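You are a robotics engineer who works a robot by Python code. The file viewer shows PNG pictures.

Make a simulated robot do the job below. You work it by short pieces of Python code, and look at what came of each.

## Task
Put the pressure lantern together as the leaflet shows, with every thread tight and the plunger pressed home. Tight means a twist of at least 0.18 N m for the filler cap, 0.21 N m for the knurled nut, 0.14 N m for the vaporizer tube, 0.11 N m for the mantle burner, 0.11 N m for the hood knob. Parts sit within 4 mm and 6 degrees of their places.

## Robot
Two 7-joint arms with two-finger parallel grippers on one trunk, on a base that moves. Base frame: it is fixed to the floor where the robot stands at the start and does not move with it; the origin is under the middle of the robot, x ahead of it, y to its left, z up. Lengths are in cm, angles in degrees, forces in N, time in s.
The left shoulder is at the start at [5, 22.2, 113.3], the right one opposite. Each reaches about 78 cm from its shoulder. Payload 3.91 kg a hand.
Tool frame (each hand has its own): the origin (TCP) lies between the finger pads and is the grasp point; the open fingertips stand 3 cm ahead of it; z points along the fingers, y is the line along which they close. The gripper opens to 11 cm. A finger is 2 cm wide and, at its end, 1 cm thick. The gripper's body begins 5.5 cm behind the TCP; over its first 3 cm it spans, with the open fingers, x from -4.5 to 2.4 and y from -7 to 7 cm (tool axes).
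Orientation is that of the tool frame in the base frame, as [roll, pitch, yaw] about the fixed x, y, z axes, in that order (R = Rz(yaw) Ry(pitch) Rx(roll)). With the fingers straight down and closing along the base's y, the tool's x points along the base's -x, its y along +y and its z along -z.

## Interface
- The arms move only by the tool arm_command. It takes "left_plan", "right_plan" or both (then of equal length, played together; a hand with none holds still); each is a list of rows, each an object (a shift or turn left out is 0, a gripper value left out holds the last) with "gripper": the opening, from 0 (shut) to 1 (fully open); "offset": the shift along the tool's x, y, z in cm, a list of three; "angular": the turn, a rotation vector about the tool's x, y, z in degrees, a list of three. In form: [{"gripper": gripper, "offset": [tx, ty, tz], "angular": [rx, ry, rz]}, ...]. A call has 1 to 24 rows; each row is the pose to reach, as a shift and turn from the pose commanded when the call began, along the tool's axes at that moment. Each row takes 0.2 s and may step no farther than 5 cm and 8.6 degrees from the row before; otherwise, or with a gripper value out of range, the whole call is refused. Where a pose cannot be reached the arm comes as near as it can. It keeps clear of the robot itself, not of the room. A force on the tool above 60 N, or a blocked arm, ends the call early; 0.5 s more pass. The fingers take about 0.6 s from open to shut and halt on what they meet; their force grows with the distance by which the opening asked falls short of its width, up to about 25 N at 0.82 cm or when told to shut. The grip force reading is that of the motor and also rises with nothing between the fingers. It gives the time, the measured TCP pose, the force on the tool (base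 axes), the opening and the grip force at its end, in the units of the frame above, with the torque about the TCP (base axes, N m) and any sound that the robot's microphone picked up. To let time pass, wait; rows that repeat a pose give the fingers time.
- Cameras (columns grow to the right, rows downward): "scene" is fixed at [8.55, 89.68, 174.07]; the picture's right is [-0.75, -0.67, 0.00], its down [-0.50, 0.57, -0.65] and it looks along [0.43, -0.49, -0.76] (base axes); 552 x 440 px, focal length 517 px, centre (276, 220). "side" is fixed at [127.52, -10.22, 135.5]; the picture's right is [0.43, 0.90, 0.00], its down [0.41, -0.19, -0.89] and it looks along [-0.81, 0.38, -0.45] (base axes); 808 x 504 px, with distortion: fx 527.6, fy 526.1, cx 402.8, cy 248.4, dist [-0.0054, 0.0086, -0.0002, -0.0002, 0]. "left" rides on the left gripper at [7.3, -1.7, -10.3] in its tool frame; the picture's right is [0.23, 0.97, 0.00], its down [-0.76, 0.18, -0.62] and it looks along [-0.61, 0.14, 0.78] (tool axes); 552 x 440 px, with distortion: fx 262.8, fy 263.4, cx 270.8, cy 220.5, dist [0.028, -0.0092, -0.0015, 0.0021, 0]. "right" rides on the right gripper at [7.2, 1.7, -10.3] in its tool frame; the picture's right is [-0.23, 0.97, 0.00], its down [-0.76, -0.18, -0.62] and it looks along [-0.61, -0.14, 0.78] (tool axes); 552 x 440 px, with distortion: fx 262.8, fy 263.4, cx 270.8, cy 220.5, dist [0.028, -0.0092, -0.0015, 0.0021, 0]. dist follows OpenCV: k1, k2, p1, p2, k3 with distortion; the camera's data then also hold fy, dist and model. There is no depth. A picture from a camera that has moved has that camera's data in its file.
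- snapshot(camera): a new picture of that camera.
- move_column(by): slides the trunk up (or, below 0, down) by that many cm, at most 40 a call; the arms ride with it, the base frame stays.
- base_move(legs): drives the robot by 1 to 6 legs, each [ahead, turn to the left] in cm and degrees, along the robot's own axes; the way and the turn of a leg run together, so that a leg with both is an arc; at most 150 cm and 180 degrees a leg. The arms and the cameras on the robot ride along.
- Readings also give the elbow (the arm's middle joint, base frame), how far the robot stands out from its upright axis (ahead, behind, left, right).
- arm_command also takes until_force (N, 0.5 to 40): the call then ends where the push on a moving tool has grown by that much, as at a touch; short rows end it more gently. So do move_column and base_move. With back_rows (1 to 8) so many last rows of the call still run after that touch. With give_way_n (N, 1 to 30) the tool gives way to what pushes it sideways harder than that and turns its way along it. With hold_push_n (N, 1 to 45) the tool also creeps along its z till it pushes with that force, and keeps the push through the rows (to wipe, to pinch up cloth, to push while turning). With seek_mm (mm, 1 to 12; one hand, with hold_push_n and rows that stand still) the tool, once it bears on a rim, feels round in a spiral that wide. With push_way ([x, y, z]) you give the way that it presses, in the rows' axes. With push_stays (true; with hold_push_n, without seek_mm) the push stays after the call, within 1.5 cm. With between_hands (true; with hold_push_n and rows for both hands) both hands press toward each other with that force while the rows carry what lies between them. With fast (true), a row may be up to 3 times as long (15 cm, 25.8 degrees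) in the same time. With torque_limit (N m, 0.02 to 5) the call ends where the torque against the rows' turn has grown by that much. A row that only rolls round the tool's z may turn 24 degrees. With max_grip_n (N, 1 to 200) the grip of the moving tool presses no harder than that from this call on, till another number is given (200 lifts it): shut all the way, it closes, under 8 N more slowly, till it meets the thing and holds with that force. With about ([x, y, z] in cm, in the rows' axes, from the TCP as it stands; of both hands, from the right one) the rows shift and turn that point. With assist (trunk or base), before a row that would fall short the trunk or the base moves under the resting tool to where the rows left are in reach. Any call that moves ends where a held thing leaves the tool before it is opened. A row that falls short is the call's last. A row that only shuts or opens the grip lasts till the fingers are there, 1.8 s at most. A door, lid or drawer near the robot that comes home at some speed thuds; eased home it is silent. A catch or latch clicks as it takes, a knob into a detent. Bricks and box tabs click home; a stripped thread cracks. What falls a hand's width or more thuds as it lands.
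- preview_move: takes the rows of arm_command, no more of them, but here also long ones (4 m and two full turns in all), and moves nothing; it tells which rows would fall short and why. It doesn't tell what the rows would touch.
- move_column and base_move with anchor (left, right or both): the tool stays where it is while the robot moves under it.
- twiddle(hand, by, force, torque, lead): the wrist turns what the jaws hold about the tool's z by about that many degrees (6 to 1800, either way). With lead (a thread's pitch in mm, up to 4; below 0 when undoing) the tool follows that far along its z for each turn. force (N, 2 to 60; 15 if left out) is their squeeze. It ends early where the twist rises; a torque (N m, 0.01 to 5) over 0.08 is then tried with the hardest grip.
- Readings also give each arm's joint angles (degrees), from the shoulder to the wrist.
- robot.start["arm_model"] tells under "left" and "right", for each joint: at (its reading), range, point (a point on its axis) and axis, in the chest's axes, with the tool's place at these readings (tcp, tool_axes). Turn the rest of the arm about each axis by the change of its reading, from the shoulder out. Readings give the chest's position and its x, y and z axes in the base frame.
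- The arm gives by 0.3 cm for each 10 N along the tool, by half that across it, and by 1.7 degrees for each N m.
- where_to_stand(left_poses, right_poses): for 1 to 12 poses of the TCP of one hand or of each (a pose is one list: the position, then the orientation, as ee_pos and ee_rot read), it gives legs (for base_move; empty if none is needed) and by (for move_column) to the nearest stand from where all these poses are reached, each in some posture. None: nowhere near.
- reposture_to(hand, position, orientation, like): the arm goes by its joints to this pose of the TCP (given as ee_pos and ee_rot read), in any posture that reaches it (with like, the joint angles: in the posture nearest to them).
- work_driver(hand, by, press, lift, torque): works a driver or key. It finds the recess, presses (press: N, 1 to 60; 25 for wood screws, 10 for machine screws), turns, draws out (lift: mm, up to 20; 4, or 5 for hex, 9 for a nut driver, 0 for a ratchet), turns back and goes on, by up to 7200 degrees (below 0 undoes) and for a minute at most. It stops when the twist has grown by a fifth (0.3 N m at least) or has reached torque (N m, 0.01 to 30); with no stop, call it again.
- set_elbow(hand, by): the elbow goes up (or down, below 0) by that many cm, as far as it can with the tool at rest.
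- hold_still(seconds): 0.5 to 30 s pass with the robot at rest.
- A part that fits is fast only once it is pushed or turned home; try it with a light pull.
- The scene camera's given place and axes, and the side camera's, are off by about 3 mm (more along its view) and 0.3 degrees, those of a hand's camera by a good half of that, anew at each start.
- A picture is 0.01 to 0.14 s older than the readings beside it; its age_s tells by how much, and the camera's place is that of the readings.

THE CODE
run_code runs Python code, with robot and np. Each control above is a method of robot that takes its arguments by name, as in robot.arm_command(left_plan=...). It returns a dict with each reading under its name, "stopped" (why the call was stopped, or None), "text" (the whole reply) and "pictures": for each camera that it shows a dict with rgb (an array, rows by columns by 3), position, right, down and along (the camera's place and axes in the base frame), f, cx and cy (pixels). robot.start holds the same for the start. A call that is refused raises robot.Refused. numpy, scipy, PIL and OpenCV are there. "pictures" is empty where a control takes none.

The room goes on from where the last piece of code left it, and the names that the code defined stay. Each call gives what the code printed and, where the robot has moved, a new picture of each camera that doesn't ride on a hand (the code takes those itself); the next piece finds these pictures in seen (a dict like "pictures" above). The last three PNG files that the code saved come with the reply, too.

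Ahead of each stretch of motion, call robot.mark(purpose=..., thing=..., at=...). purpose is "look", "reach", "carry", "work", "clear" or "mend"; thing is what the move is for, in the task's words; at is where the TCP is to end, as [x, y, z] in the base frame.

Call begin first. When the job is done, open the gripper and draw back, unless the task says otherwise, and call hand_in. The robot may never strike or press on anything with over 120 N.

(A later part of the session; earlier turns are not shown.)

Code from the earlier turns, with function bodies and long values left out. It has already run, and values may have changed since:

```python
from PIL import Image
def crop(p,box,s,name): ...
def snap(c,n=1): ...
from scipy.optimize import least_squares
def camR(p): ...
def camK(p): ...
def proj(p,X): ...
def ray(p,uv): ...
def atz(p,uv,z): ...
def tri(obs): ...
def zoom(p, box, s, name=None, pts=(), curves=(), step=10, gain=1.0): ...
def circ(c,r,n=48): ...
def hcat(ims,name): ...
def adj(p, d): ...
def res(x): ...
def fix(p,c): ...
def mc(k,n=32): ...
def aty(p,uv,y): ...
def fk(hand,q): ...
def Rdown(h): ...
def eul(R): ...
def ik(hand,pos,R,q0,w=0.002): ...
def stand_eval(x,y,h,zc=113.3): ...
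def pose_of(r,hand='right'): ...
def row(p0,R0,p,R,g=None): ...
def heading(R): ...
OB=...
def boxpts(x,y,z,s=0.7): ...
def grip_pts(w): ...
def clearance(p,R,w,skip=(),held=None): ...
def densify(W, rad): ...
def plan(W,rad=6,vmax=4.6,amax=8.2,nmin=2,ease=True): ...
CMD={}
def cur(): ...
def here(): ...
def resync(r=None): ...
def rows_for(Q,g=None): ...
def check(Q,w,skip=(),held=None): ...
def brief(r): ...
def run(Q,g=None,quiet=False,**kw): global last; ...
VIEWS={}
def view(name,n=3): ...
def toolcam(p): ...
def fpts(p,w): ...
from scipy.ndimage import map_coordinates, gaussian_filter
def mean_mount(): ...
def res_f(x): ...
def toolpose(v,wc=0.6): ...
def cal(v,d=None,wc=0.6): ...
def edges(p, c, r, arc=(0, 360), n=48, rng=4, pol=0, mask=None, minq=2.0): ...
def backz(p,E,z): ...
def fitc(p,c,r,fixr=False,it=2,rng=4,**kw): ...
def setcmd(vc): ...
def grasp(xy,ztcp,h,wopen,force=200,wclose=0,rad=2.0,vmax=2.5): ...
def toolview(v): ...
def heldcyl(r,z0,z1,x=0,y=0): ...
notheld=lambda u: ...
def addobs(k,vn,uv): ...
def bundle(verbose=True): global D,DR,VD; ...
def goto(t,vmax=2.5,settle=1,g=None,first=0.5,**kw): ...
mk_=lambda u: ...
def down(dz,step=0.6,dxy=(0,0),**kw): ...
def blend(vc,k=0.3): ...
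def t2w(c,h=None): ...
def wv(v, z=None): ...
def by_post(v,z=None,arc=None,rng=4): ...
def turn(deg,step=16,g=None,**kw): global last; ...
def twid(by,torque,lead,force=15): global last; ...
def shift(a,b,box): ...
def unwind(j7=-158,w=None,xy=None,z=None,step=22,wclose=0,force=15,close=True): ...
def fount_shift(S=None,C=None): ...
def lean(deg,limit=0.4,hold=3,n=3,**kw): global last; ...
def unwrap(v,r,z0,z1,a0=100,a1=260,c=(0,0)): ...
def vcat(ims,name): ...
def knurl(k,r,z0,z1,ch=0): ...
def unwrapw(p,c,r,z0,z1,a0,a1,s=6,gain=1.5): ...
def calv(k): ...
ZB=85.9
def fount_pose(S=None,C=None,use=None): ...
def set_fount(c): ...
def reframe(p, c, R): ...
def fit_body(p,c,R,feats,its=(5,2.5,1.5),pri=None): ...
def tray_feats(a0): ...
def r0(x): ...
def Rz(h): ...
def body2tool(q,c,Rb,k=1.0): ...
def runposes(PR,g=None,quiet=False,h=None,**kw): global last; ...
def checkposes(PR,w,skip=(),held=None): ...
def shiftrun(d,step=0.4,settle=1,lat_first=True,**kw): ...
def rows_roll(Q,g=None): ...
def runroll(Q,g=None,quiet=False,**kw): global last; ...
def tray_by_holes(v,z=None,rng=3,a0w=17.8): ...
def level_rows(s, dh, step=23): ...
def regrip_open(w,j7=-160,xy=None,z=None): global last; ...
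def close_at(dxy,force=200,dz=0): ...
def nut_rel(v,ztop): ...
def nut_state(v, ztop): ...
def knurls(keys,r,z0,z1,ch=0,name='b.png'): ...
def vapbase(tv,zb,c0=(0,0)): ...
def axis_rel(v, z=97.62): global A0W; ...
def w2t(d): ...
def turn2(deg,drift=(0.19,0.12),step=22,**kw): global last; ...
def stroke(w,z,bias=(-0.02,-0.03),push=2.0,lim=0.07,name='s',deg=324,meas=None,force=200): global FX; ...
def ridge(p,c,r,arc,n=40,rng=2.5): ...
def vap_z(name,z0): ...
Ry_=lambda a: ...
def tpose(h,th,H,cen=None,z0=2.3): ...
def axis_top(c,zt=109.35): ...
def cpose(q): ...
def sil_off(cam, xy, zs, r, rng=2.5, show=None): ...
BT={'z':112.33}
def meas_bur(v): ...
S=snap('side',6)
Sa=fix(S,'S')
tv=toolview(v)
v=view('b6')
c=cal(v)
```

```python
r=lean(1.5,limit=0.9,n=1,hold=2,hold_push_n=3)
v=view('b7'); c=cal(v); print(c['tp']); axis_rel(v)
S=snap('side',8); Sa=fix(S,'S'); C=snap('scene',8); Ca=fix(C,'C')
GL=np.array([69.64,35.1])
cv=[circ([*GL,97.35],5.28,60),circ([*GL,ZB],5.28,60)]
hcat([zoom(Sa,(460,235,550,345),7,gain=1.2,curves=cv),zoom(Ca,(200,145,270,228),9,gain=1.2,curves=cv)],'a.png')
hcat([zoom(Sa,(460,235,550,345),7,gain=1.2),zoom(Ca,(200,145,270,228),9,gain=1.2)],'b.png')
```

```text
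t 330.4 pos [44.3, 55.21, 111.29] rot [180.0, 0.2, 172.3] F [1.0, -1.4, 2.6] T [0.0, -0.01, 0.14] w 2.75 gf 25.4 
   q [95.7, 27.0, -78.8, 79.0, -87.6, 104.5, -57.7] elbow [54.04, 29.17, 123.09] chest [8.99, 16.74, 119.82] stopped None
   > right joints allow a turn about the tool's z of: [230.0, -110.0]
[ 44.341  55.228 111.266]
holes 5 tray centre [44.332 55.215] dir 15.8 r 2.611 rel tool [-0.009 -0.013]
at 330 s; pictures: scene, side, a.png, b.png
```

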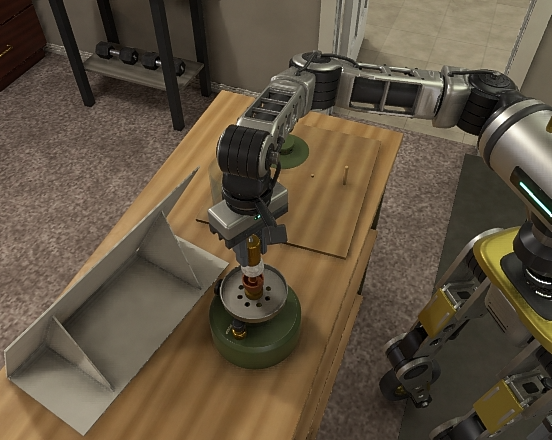

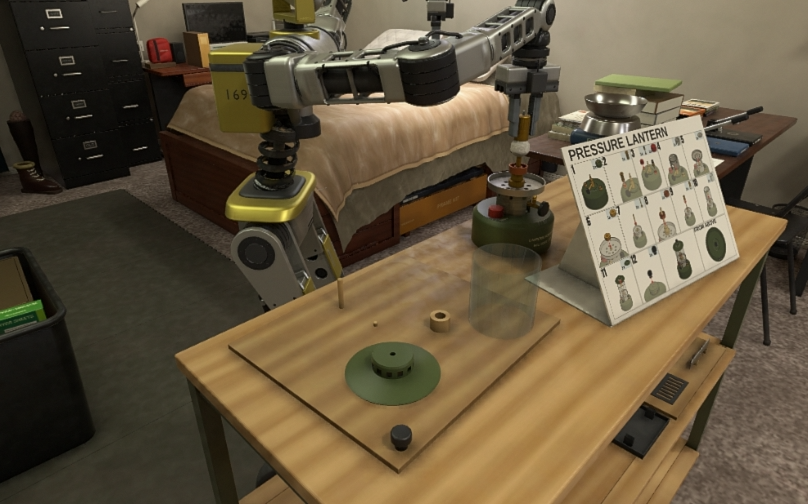

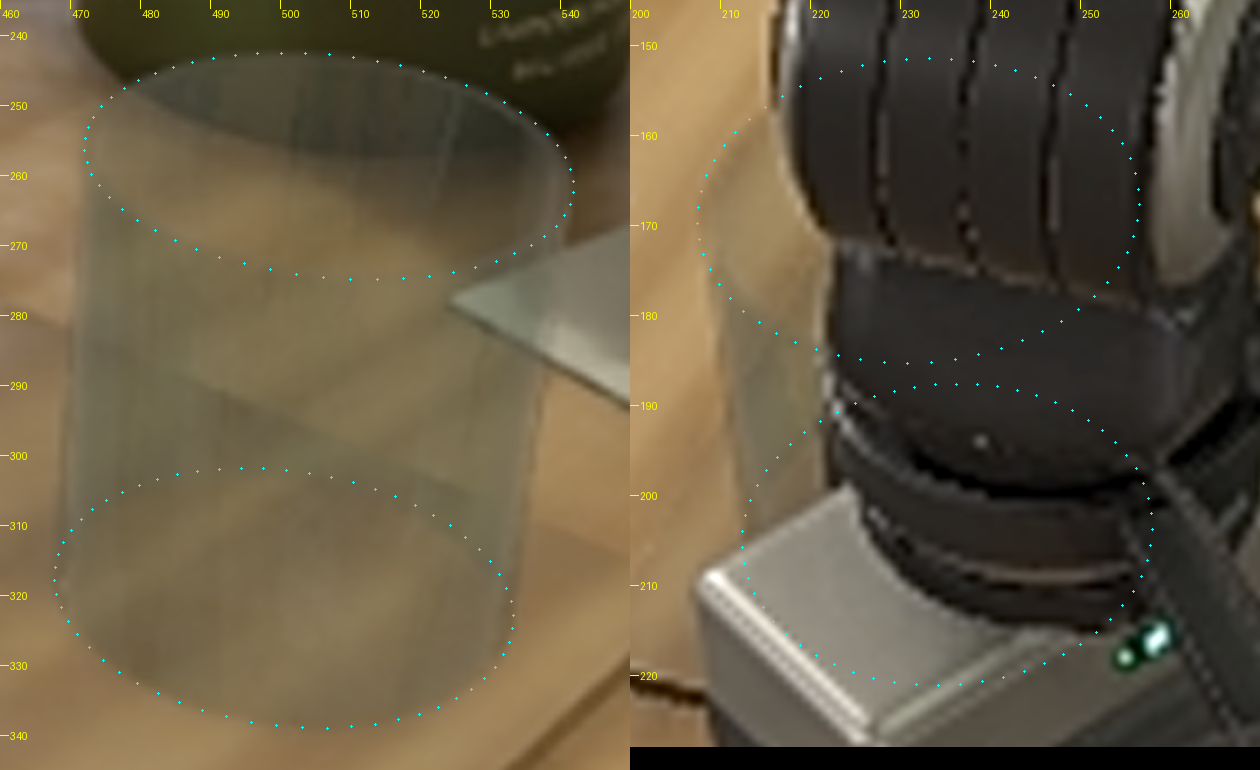

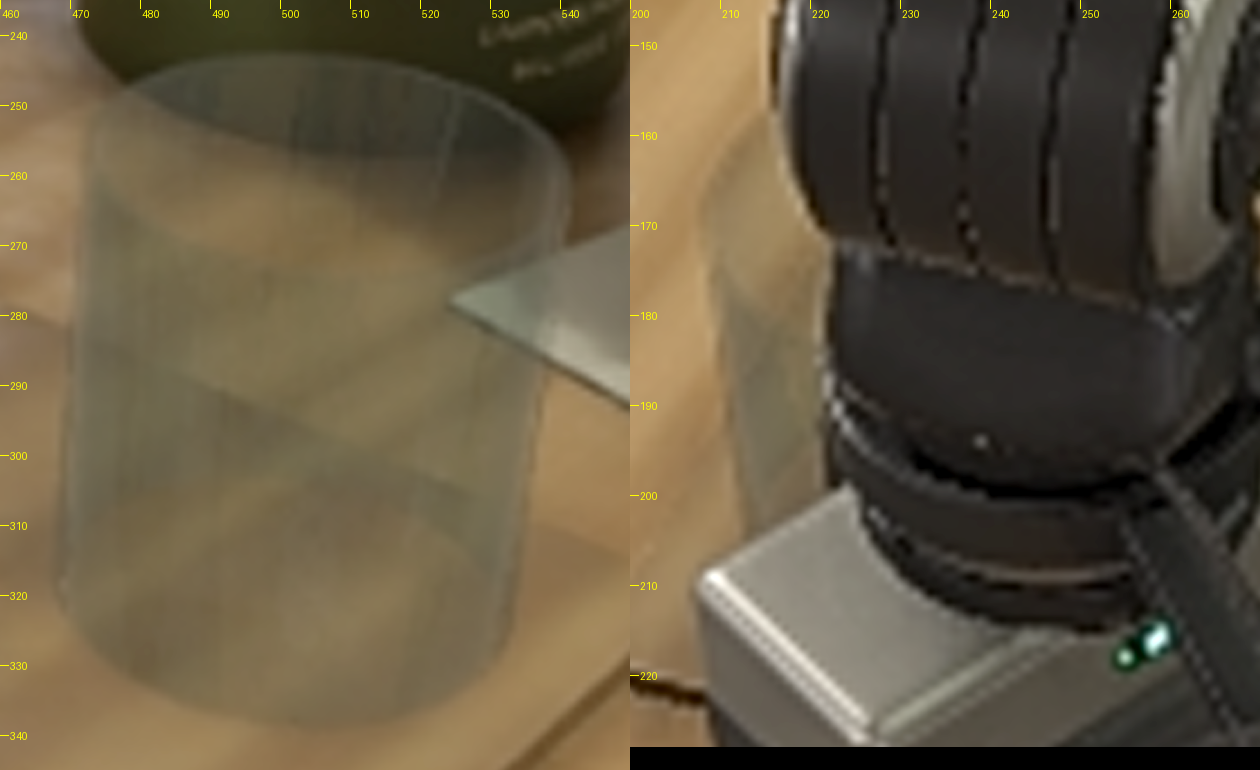

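```python
r=lean(7,limit=0.9,n=4,hold=3,hold_push_n=3)
v=view('b8'); c=cal(v); print(c['tp']); axis_rel(v)
def unwrap_side(v,r,z0,z1,a0=120,a1=240):
    tv=toolview(v); A=np.radians(np.arange(a0,a1,.25)); Z=np.linspace(z0,z1,40)
    X=np.stack([r*np.cos(A)[None]+0*Z[:,None]+0.02,r*np.sin(A)[None]+0*Z[:,None],Z[:,None]+0*A[None]],-1)
    u=proj(tv,X.reshape(-1,3)); g=tv['rgb'].astype(float)[...,:2].sum(2)
    im=map_coordinates(g,[u[:,1],u[:,0]],order=3).reshape(len(Z),-1); pr=im.mean(0); return pr-gaussian_filter(pr,24)
prs=[unwrap_side(VIEWS[n],1.4,-1.4,0.4) for n in ['b5e','b6','b7','b8']]
img=np.vstack([np.tile(np.clip(128+p*25,0,255),(40,1)) for p in prs]).astype(np.uint8)
Image.fromarray(img).resize((1440,320)).save('a.png')
for a,b in zip(prs,prs[1:]):
    cs=[np.dot(a[60:-60],np.roll(b,k)[60:-60]) for k in range(-40,41)]; print((np.argmax(cs)-40)*.25,np.max(cs)/np.linalg.norm(a[60:-60])/np.linalg.norm(b[60:-60]))
```

```text
t 331.9 pos [44.3, 55.21, 111.29] rot [-179.9, 0.1, 165.1] F [2.0, 0.2, 3.8] T [-0.02, 0.02, 0.24] w 2.75 gf 24.9 
   q [95.7, 27.0, -78.9, 79.1, -87.5, 104.5, -50.5] elbow [54.04, 29.17, 123.09] chest [8.99, 16.74, 119.82] stopped None
   > right joints allow a turn about the tool's z of: [220.0, -120.0]
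[ 44.428  55.25  111.346]
holes 5 tray centre [44.437 55.199] dir 15.8 r 2.622 rel tool [ 0.009 -0.051]
0.25 0.9825211734711532
0.25 1.004147785804752
0.5 0.9756845936094862
at 332 s; pictures: scene, side, a.png
```

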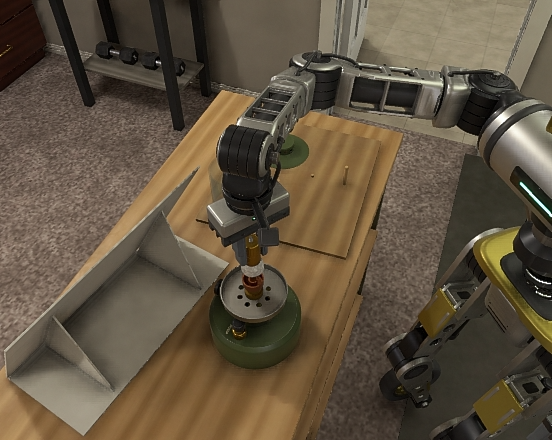

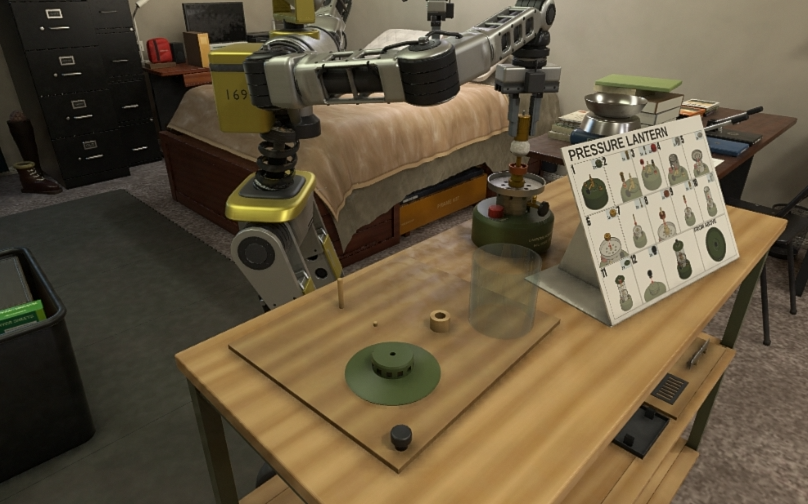

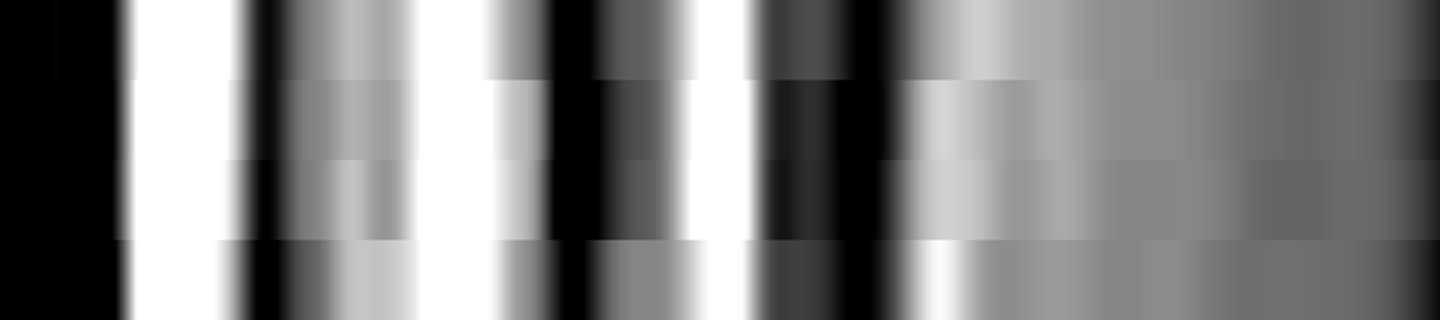

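```python
FX=np.array([44.35,55.22])
OB['burnerin']=(FX[0],FX[1],1.4,112.05); OB['studin']=(FX[0],FX[1],0.3,113.05); OB['mantlein']=(FX[0],FX[1],1.9,107.3)
print(CMD['h'])
for h in (-60,-45,-30,-15,0,15,30,45):
    cl=[clearance(np.array([*GL,z]),Rdown(h),11,skip=('globe',)) for z in (97,101,105,109,113)]
    print(h,cl)
heldg=heldcyl(5.3,0,11.45)
s=here(); hg=-15
W=[s,[s[0],s[1],118,s[3]],[54,40,116,hg],[GL[0],GL[1],106,hg],[GL[0],GL[1],101.2,hg]]
Q=plan(W,rad=3.5,vmax=4.2); print(Q.round(1)); 
g=np.clip(4.4+np.arange(len(Q))*1.5-2,4.4,11)
print([clearance(q[:3],Rdown(q[3]),w) for q,w in zip(Q,g)])
Q2=plan([[*GL,97.3,hg],[GL[0]-1,GL[1]-1,108,hg],[54,38,126,hg],[*FX,126,hg],[*FX,109,hg]],rad=3,vmax=9)
print(robot.preview_move(right_plan=rows_for(np.vstack([Q[1::2],Q2])))['text'])
```

```text
-14.900000000000018
-60 [(3.6, 'leaflet'), (4.33, 'leaflet'), (5.39, 'leaflet'), (8.16, 'leaflet'), (11.67, 'leaflet')]
-45 [(3.76, 'leaflet'), (3.77, 'leaflet'), (4.8, 'leaflet'), (7.79, 'leaflet'), (11.41, 'leaflet')]
-30 [(5.13, 'leaflet'), (4.97, 'leaflet'), (5.65, 'leaflet'), (8.34, 'leaflet'), (10.47, 'leaflet')]
-15 [(6.26, 'holder'), (7.21, 'leaflet'), (7.78, 'leaflet'), (8.39, 'leaflet'), (9.15, 'leaflet')]
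0 [(6.28, 'holder'), (7.06, 'leaflet'), (7.27, 'leaflet'), (7.63, 'leaflet'), (8.35, 'leaflet')]
15 [(6.7, 'holder'), (7.29, 'leaflet'), (7.3, 'leaflet'), (7.55, 'leaflet'), (7.97, 'leaflet')]
30 [(6.95, 'leaflet'), (7.01, 'leaflet'), (7.42, 'leaflet'), (7.5, 'leaflet'), (8.0, 'leaflet')]
45 [(7.27, 'leaflet'), (7.27, 'leaflet'), (7.38, 'leaflet'), (8.02, 'leaflet'), (8.21, 'leaflet')]
[[ 44.3  55.2 113.3 -14.9]
 [ 44.6  54.7 116.7 -14.9]
 [ 46.6  51.6 117.5 -14.9]
 [ 48.8  48.1 117.1 -14.9]
 [ 51.   44.7 116.6 -15. ]
 [ 53.3  41.4 116.1 -15. ]
 [ 56.3  39.3 114.5 -15. ]
 [ 59.6  38.2 112.4 -15. ]
 [ 63.   37.2 110.3 -15. ]
 [ 66.3  36.2 108.2 -15. ]
 [ 69.   35.3 105.4 -15. ]
 [ 69.6  35.1 102.6 -15. ]
 [ 69.6  35.1 101.2 -15. ]]
[(0.8, 'burnerin'), (1.62, 'studin'), (2.37, 'studin'), (4.37, 'burnerin'), (7.49, 'burnerin'), (7.91, 'leaflet'), (5.44, 'leaflet'), (4.07, 'leaflet'), (4.38, 'leaflet'), (5.98, 'leaflet'), (5.03, 'globe'), (2.28, 'globe'), (0.86, 'globe')]
every row is in reach
at 332 s; pictures: scene, side
```

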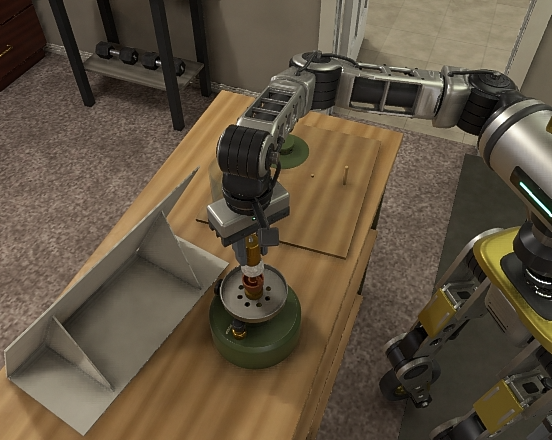

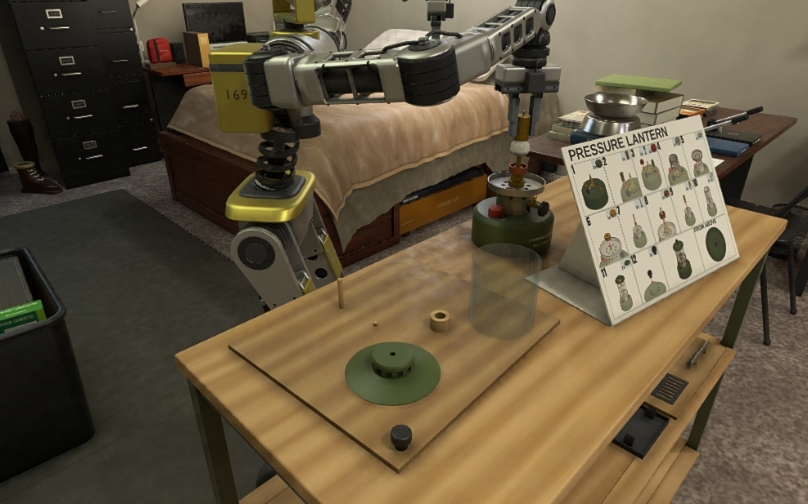

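```python
robot.mark(purpose='clear',thing='mantle burner',at=[FX[0],FX[1],117])
r=robot.arm_command(right_plan=[{'gripper':4.6/11}]); last=r
v=view('r_bur'); c=cal(v); setcmd(c); print(CMD['p'],CMD['h'])
s=here()
W=[s,[s[0],s[1],118.3,s[3]],[54,39.5,116,hg],[GL[0],GL[1],106,hg],[GL[0],GL[1],101.3,hg]]
Q=plan(W,rad=3.2,vmax=4.2); Q=np.vstack([Q,Q[-1]]); g=np.clip(4.6+np.arange(len(Q))*1.5-2,4.6,11)
robot.mark(purpose='reach',thing='glass globe',at=[GL[0],GL[1],97.3])
r=run(Q,g=g)
v=view('h_glo',8); c=cal(v); print(c['tp'],c['tR'][:,2])
zoom(c,(120,40,430,300),4,'a.png',gain=1.2,curves=[circ([*GL,97.35],5.28,60),circ([*GL,ZB],5.28,60)],step=20)
zoom(c,(120,40,430,300),4,'b.png',gain=1.2,step=20)
```

```text
[ 44.375  55.113 111.123] -15.162305082374758
t 335.9 pos [69.63, 35.34, 101.15] rot [-179.8, 0.0, 165.0] F [-0.1, 0.3, 0.4] T [0.02, 0.04, 0.0] w 11.0 gf 0.1 
   q [95.3, 70.7, -96.6, 84.7, -88.1, 88.8, -89.2] elbow [60.64, 7.86, 121.01] chest [8.96, 16.77, 120.04] stopped None
   > right joints allow a turn about the tool's z of: [260.0, -80.0]
[ 69.6    35.396 101.115] [-0.    -0.002 -1.   ]
at 336 s; pictures: scene, side, a.png, b.png
```

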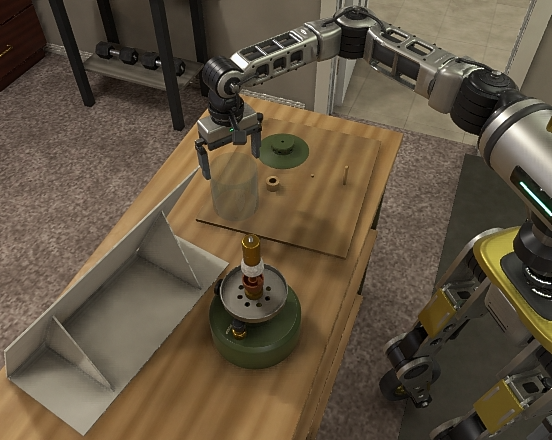

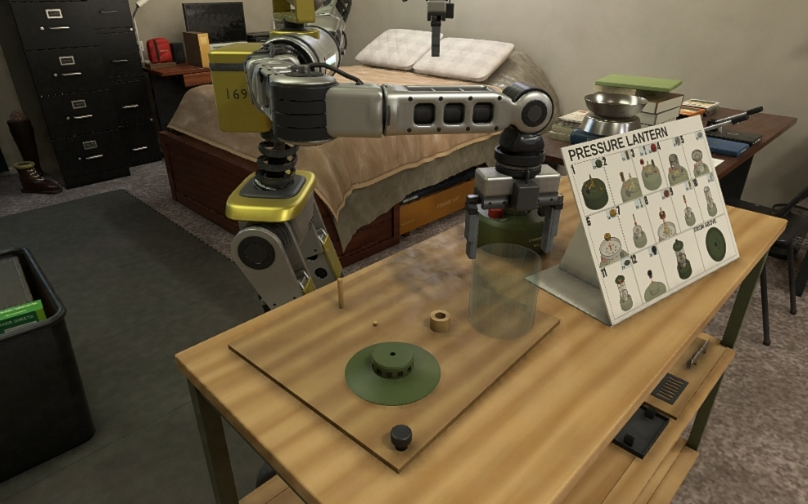

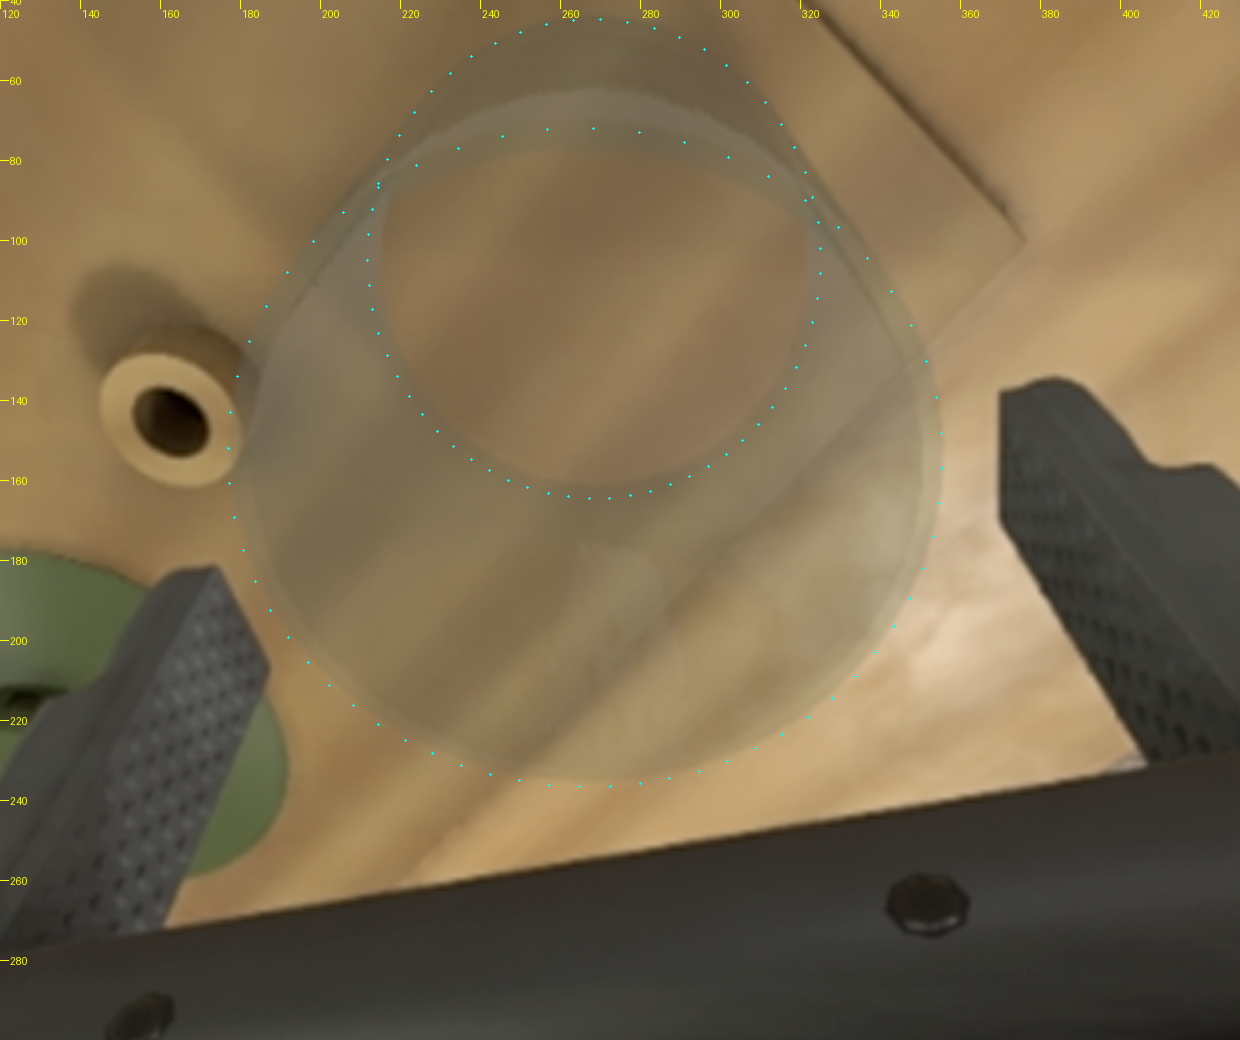

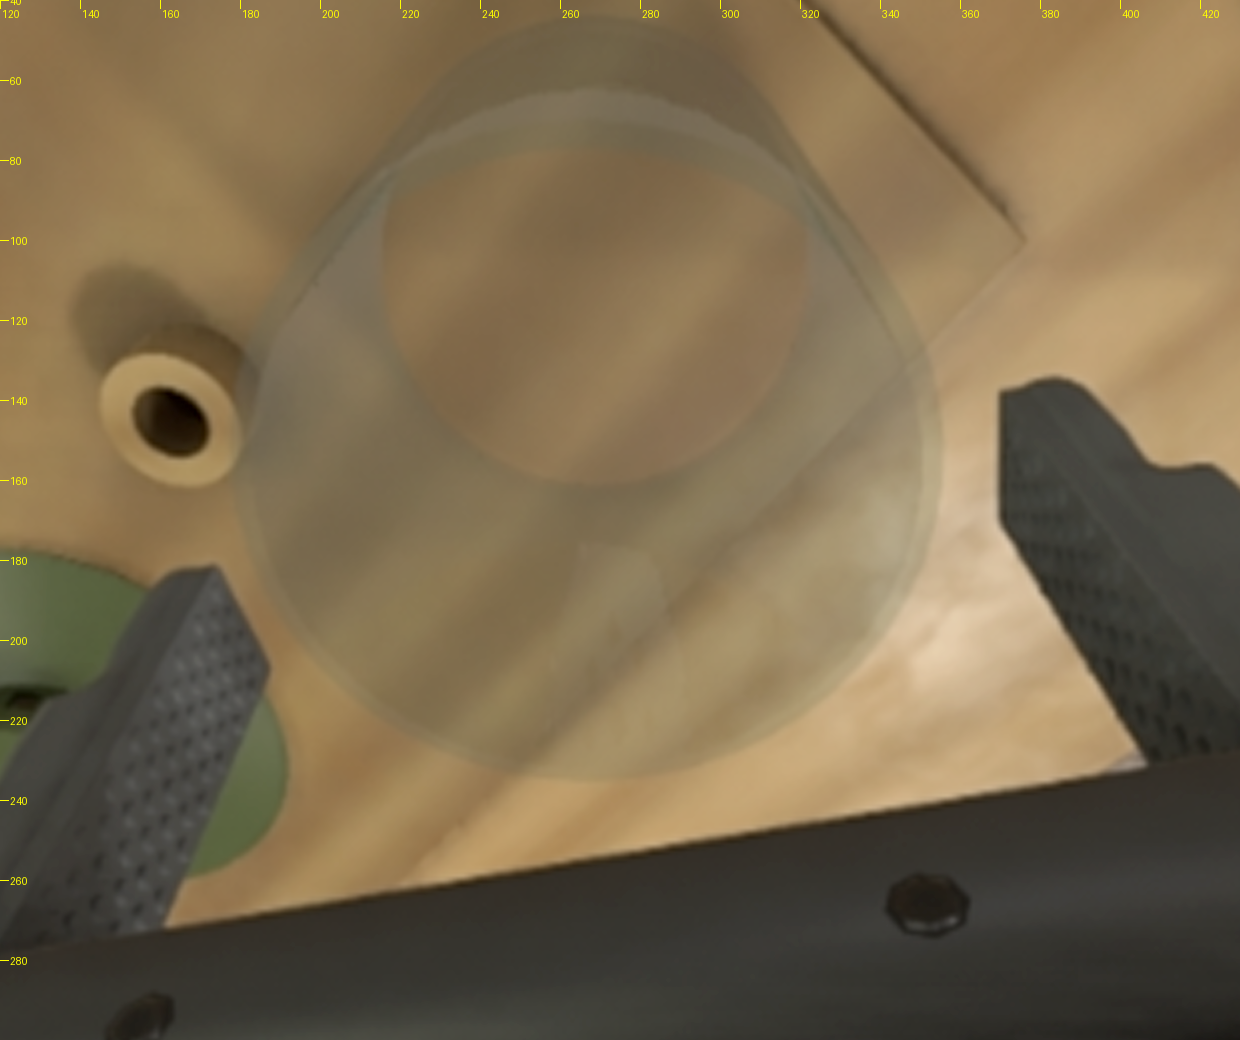

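```python
tv=toolview(v); zt=c['tp'][2]; d0=w2t(GL-c['tp'][:2]); print(d0)
Eb=np.vstack([edges(tv,[*d0,ZB-zt],4.95,arc=(-95,95),n=40,rng=4,minq=1.0),edges(tv,[*d0,ZB-zt],4.95,arc=(150,210),n=16,rng=3,minq=1.0)])
Et=np.vstack([edges(tv,[d0[0]-.1,d0[1]+.02,97.35-zt],5.26,arc=(-130,130),n=70,rng=2.2,minq=1.0)])
Eo=edges(tv,[d0[0]-.1,d0[1],ZB-zt],5.26,arc=(135,225),n=24,rng=2.5,minq=1.0)
def res(x):
    B=backz(tv,Eb,ZB-zt); T=backz(tv,Et,x[4]-zt); O=backz(tv,Eo,ZB-zt)
    return np.r_[np.hypot(B[:,0]-x[0],B[:,1]-x[1])-x[2],np.hypot(T[:,0]-x[0],T[:,1]-x[1])-x[3],np.hypot(O[:,0]-x[0],O[:,1]-x[1])-x[3]]
s=least_squares(res,[*d0,4.95,5.26,97.3],loss='soft_l1',f_scale=.02); print(s.x,np.median(abs(s.fun)))
gx=s.x
for u in [(174.3,181.5),(187.6,207),(370,138),(370,170)]: print(backz(tv,np.array([u]),-3.0))
zoom(tv,(150,30,400,260),4.5,'a.png',gain=1.2,pts=list(Eb)+list(Et)+list(Eo),curves=[circ([gx[0],gx[1],gx[4]-zt],gx[3],60)],step=20)
```

```text
[ 0.115 -0.275]
[ 0.009 -0.221  4.965  5.254 97.329] 0.00988007146094727
[[-0.905 -5.58  -3.   ]]
[[ 0.978 -5.598 -3.   ]]
[[-0.941  5.589 -3.   ]]
[[ 0.961  5.597 -3.   ]]
at 336 s; pictures: a.png
```

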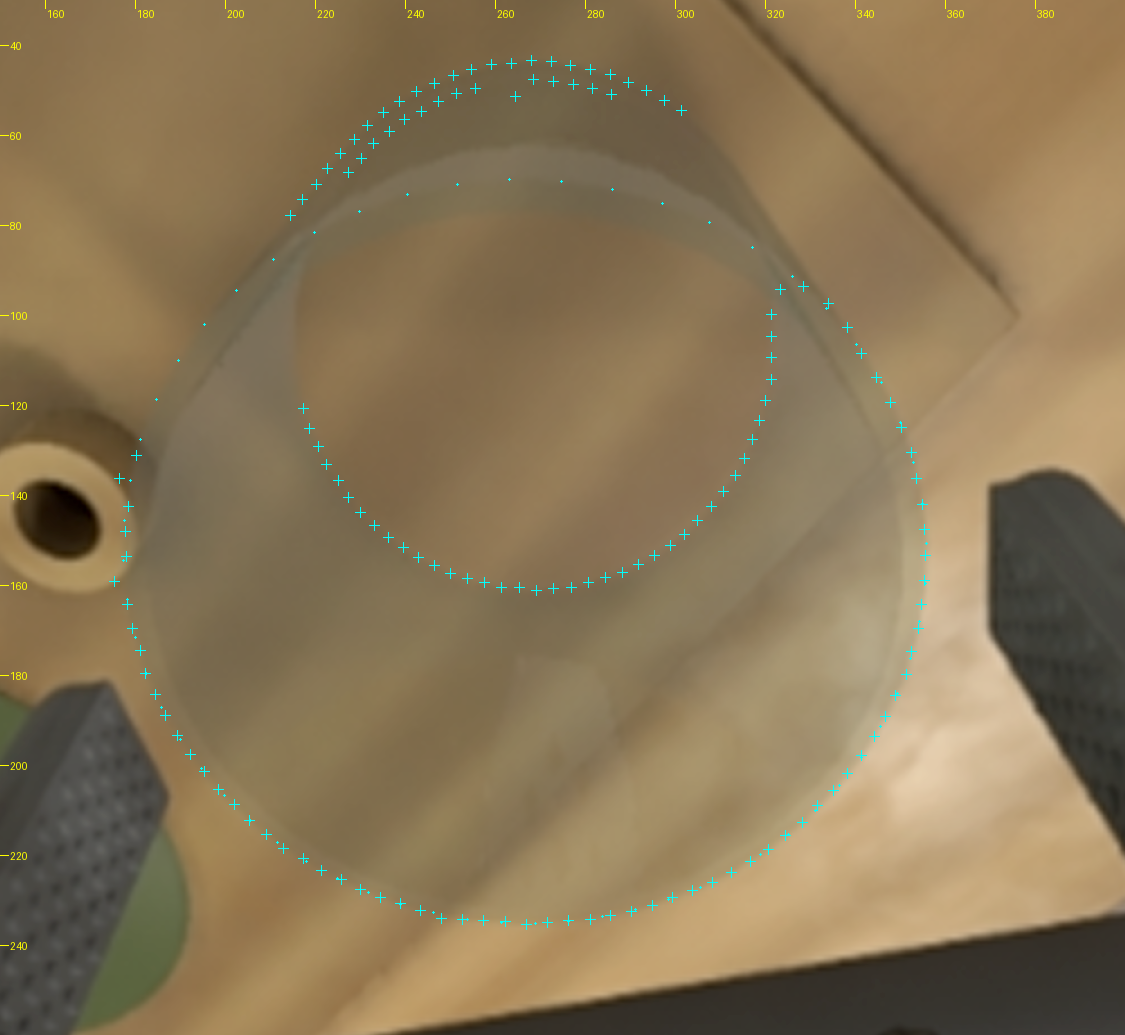

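```python
CMD['p']=c['tp'].copy()
sh=t2w([gx[0],gx[1],0])
PR=[(CMD['p']+sh+[0,0,-dz],CMD['R']) for dz in [0.1,0.45,0.85,1.3,1.8,2.3,2.8,3.3,3.8]]
r=runposes(PR,g=11,until_force=3.5)
if not r['stopped']:
    r=runposes([PR[-1]],g=0,max_grip_n=15)
v=view('g_glo',8); c=cal(v); print(c['tp'],c['tR'][:,2])
def fit_globe(v,ztop,d0=(0,0),bottom=True):
    tv=toolview(v); zb=ztop-11.43
    Eb=edges(tv,[*d0,zb],4.965,arc=(-80,80),n=40,rng=3,minq=1.0)
    Et=np.vstack([edges(tv,[*d0,ztop],4.965,arc=(140,220),n=30,rng=3,minq=1.0)])
    Eo=edges(tv,[*d0,zb],5.254,arc=(140,220),n=24,rng=2.5,minq=1.0)
    def res(x):
        B=backz(tv,Eb,zb); T=backz(tv,Et,ztop); O=backz(tv,Eo,zb)
        return np.r_[np.hypot(B[:,0]-x[0],B[:,1]-x[1])-4.965,np.hypot(T[:,0]-x[2],T[:,1]-x[3])-4.965,np.hypot(O[:,0]-x[0],O[:,1]-x[1])-5.254]
    s=least_squares(res,[*d0,*d0],loss='soft_l1',f_scale=.02); print('globe bottom',s.x[:2],'top',s.x[2:],np.median(abs(s.fun)),len(Eb),len(Et),len(Eo))
    return s.x,list(Eb)+list(Et)+list(Eo)
ZT_G=97.33-c['tp'][2]
x,pts=fit_globe(v,ZT_G)
zoom(toolview(v),(120,30,430,290),3.5,'a.png',gain=1.2,pts=pts,step=20)
```

```text
t 338.1 pos [69.54, 35.1, 97.46] rot [-179.8, -0.1, 164.9] F [-0.5, -0.7, -0.3] T [-0.03, -0.01, 0.02] w 11.0 gf 0.1 
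   q [90.8, 70.9, -97.8, 84.9, -89.0, 83.3, -89.2] elbow [60.65, 7.8, 119.92] chest [8.96, 16.77, 120.04] stopped None
   > right joints allow a turn about the tool's z of: [260.0, -80.0]
t 338.7 pos [69.55, 35.1, 97.46] rot [-179.8, 0.0, 164.9] F [-0.1, -0.5, -0.7] T [0.05, 0.03, 0.03] w 10.5 gf 15.4 
   q [90.8, 70.9, -97.8, 84.9, -89.1, 83.3, -89.2] elbow [60.65, 7.8, 119.92] chest [8.96, 16.77, 120.04] stopped None
   > right joints allow a turn about the tool's z of: [260.0, -80.0]
[69.567 35.112 97.466] [-0.001 -0.002 -1.   ]
globe bottom [0.016 0.014] top [0.025 0.017] 0.008749788064800423 40 30 24
at 339 s; pictures: scene, side, a.png
```

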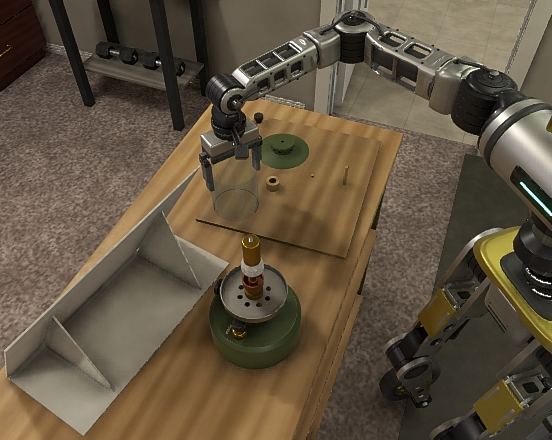

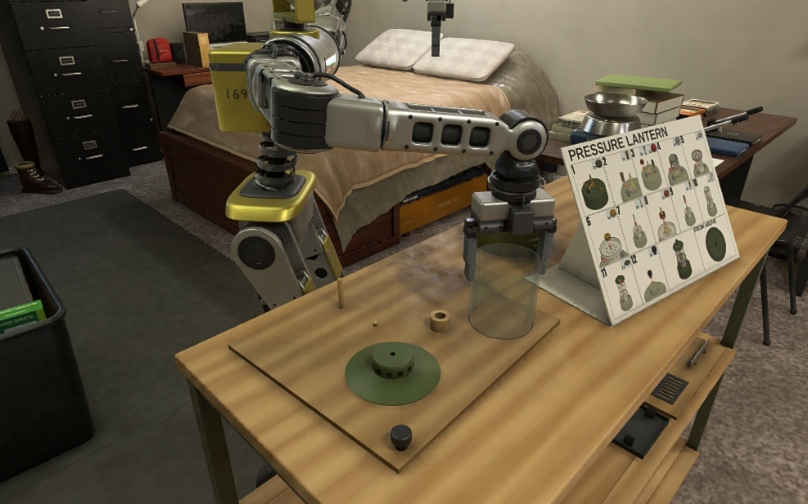

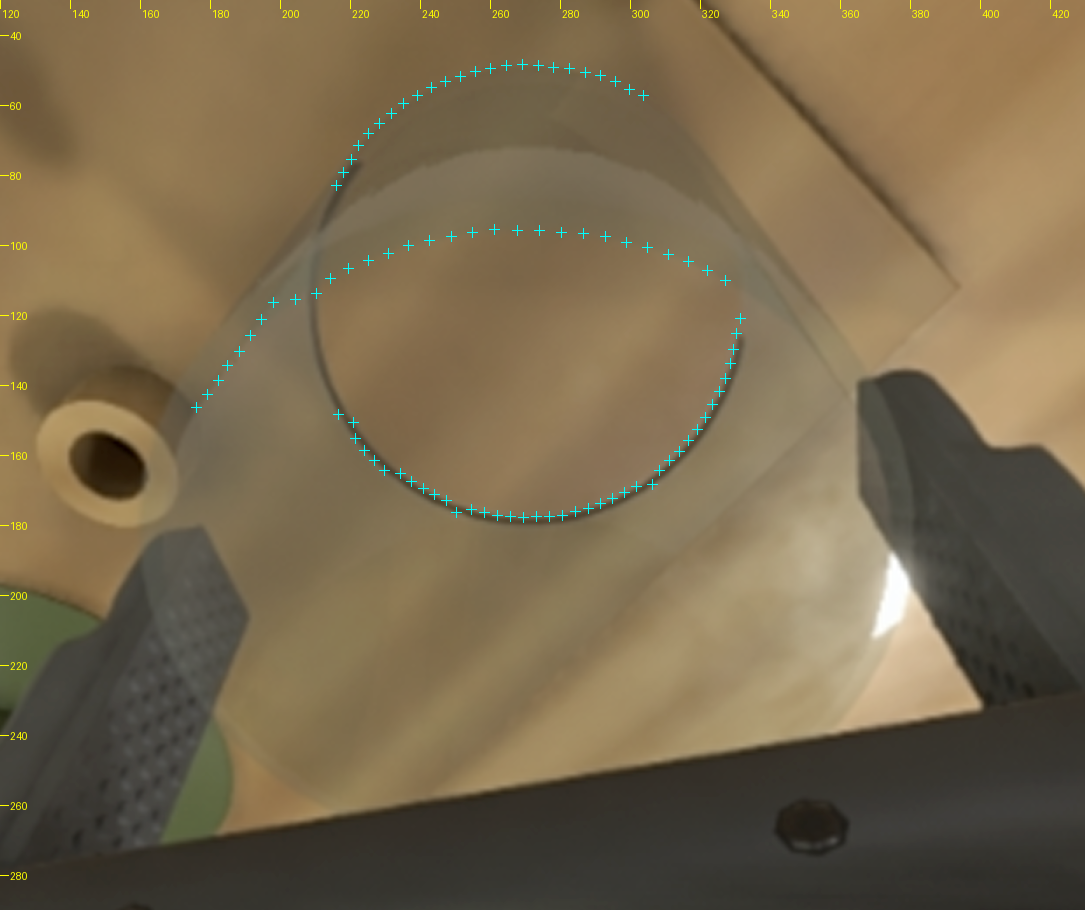

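```python
OB.pop('globe',None); GB=c['tp'][2]-ZB; print(GB)
CMD['p']=(c['tp']+np.array(last['right_ee_pos']))/2
s=here()
W=[s,[s[0]-.3,s[1]-.3,s[2]+8,hg],[56,38.5,122.5,hg],[49.5,47,126.4,hg],[FX[0],FX[1],126.4,hg],[FX[0],FX[1],99.95+GB,hg]]
Q=plan(W,rad=2.5,vmax=3.8); Q=np.vstack([Q,Q[-1]]); print(Q.round(1))
heldg=np.vstack([circ([0,0,z],r_,48) for z in np.linspace(0,GB,8) for r_ in (4.97,5.26)])
Qd=np.vstack([np.linspace(a,b,6) for a,b in zip(Q,Q[1:])])
cs=[clearance(q[:3],Rdown(q[3]),10.5,(),heldg) for q in Qd]; i=np.argmin([x[0] for x in cs]); print(cs[i],Qd[i]); print(sorted(set((k,min(x[0] for x in cs if x[1]==k)) for _,k in cs)))
cl,pv=check(Q,10.5,held=heldg)
```

```text
11.566274516422283
[[ 69.5  35.   99.3 -15. ]
 [ 69.4  34.9 102.5 -15. ]
 [ 68.6  35.  106.  -15. ]
 [ 66.5  35.6 109.  -15. ]
 [ 64.2  36.2 111.9 -15. ]
 [ 62.   36.8 114.8 -15. ]
 [ 59.8  37.5 117.7 -15. ]
 [ 57.5  38.1 120.6 -15. ]
 [ 55.2  39.6 122.9 -15. ]
 [ 53.1  42.3 124.3 -15. ]
 [ 51.   45.1 125.5 -15. ]
 [ 48.9  48.  126.3 -15. ]
 [ 46.9  51.2 126.4 -15. ]
 [ 44.9  54.3 126.1 -15. ]
 [ 44.4  55.2 122.8 -15. ]
 [ 44.4  55.2 119.1 -15. ]
 [ 44.4  55.2 115.4 -15. ]
 [ 44.4  55.2 112.8 -15. ]
 [ 44.4  55.2 111.5 -15. ]
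 [ 44.4  55.2 111.5 -15. ]]
(1.05, 'trayin') [ 44.35   55.22  111.516 -15.   ]
[('burnerin', 3.09), ('cupin', 3.07), ('holder', 3.22), ('leaflet', 5.54), ('mantlein', 3.07), ('studin', 1.77), ('trayin', 1.05)]
rows 20 min clearance (1.05, 'trayin') at [ 44.35   55.22  111.516 -15.   ] | every row is in reach
at 339 s; pictures: scene, side
```

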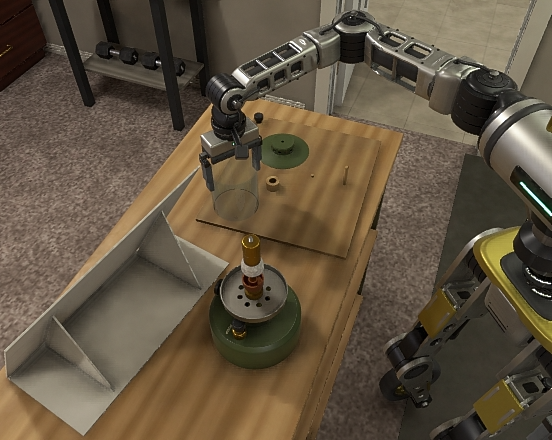

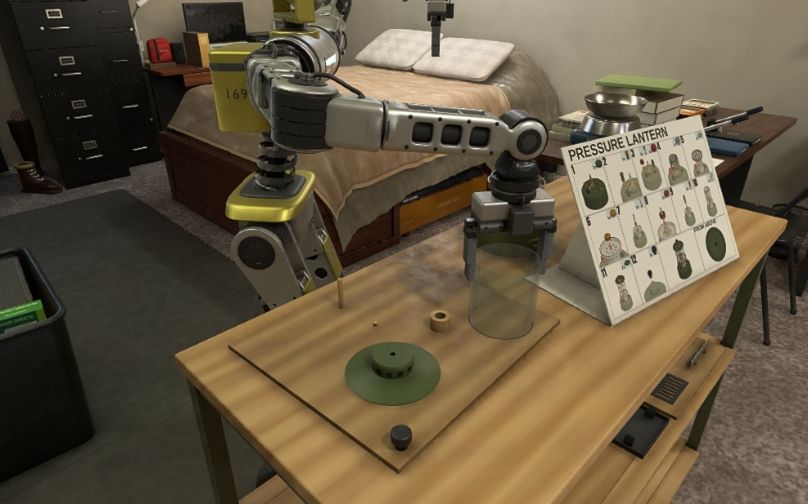

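```python
robot.mark(purpose='carry',thing='glass globe',at=[FX[0],FX[1],97.65+GB])
r=run(Q)
v=view('o_glo',8); c=cal(v); print(c['tp'],c['tR'][:,2])
x,pts=fit_globe(v,ZT_G)
try: d,cen=axis_rel(v)
except Exception as e: print(e)
tv=toolview(v)
S=snap('side',6); Sa=fix(S,'S')
hcat([zoom(tv,(170,20,380,260),3.5,gain=1.2,pts=pts,step=20),zoom(Sa,(475,100,560,205),8,gain=1.2)],'a.png')
```

```text
t 343.0 pos [44.44, 55.25, 111.52] rot [-179.8, 0.0, 164.9] F [-0.2, -0.6, -2.2] T [-0.02, 0.02, -0.01] w 10.5 gf 15.3 
   q [114.8, 25.9, -108.9, 78.9, -66.7, 87.5, -54.4] elbow [52.88, 27.56, 131.1] chest [8.85, 16.76, 119.95] stopped None
   > right joints allow a turn about the tool's z of: [240.0, -120.0]
[ 44.442  55.223 111.494] [-0.001 -0.003 -1.   ]
globe bottom [ 0.004 -0.029] top [0.035 0.024] 0.04016059543248085 32 30 24
holes 3 tray centre [44.364 55.191] dir 15.9 r 2.622 rel tool [-0.078 -0.032]
at 343 s; pictures: scene, side, a.png
```

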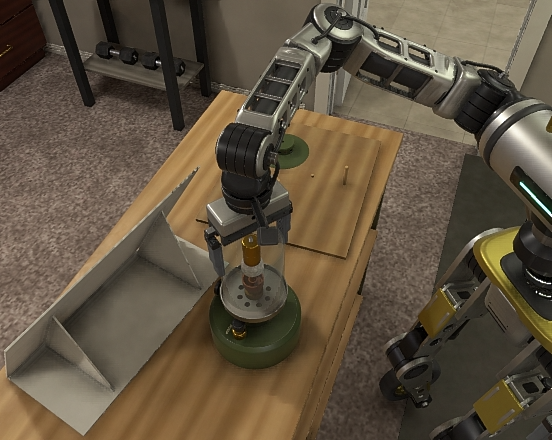

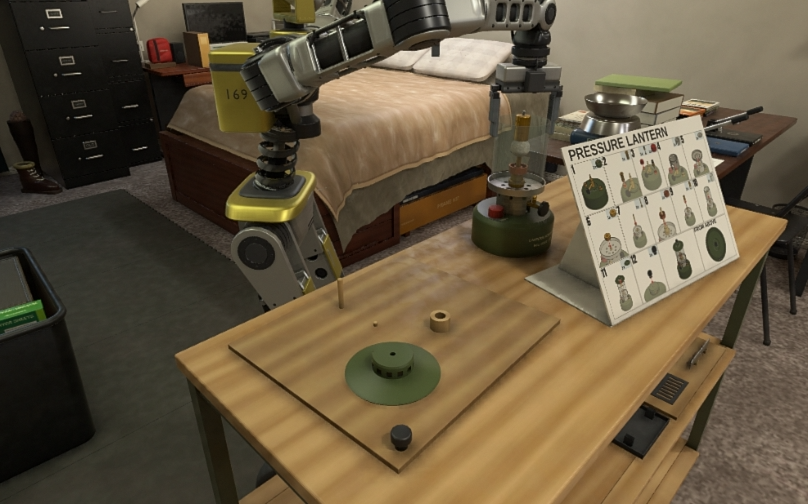

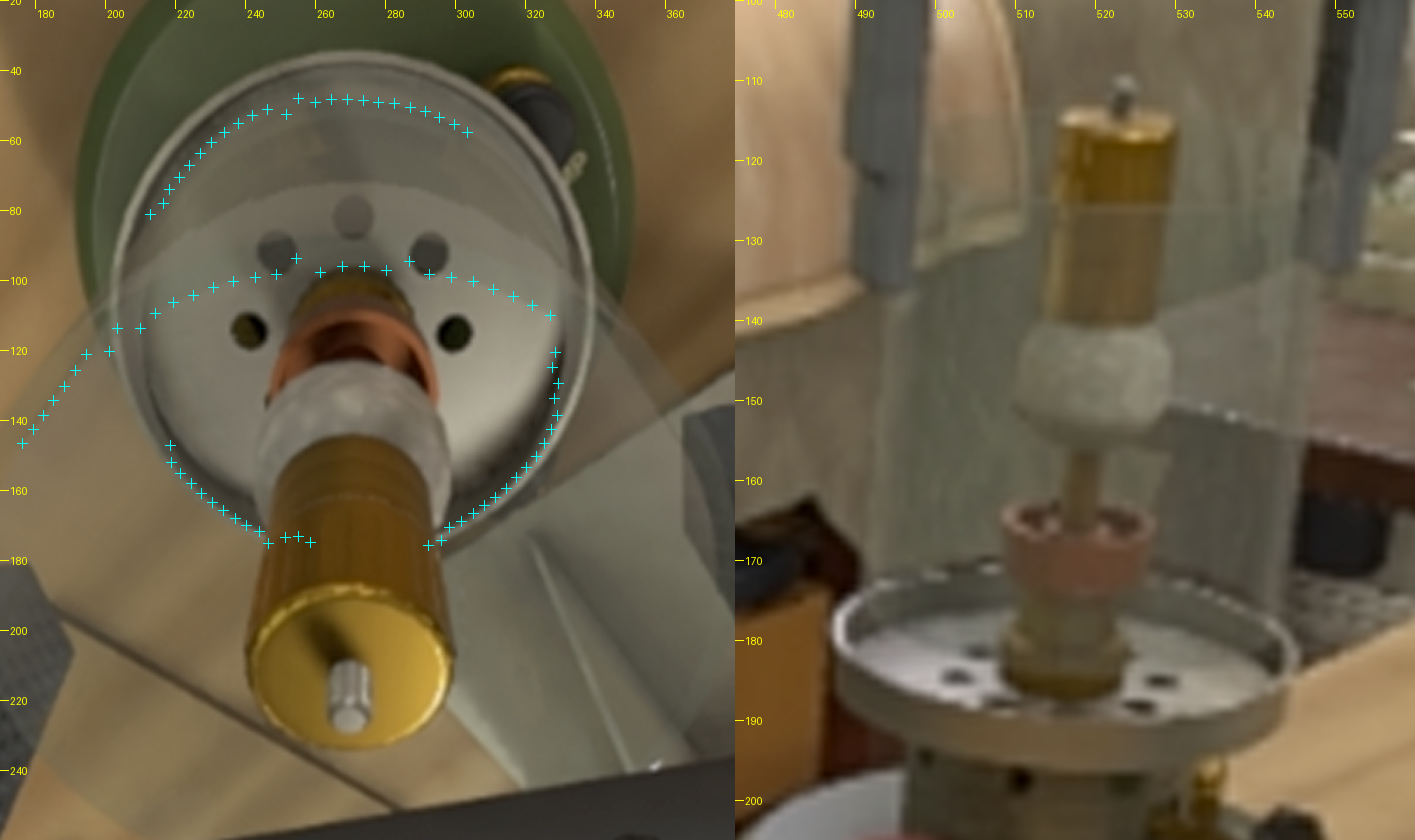

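```python
CMD['p']=(c['tp']+np.array(last['right_ee_pos']))/2
PR=[(CMD['p']+[-0.08,-0.01,-dz],CMD['R']) for dz in [0.4,0.85,1.3,1.7,2.0,2.25,2.5,2.75]]
r=runposes(PR,until_force=3.5)
v=view('i_glo',4); c=cal(v); print(c['tp'],'globe bottom z',c['tp'][2]-GB)
S=snap('side',6); Sa=fix(S,'S')
hcat([zoom(c,(170,20,380,260),3.5,gain=1.2,step=20),zoom(Sa,(475,100,560,205),8,gain=1.2)],'a.png')
```

```text
t 345.1 pos [44.29, 55.18, 109.4] rot [-179.8, 0.0, 164.9] F [-0.2, 0.0, -2.6] T [0.02, -0.02, -0.01] w 10.5 gf 16.0 
   q [112.9, 26.3, -109.5, 80.4, -68.1, 85.3, -53.5] elbow [53.22, 27.78, 130.18] chest [8.85, 16.76, 119.94] stopped stopped in row 8 (right hand): the force on the tool changed by as much as was asked; the commanded pose now lies on the row's line, as far along as the tool got
   > right joints allow a turn about the tool's z of: [240.0, -120.0]
   > stopped in row 8 (right hand): the force on the tool changed by as much as was asked; the commanded pose now lies on the row's line, as far along as the tool got
[ 44.371  55.234 109.376] globe bottom z 97.8094478230209
at 345 s; pictures: scene, side, a.png
```

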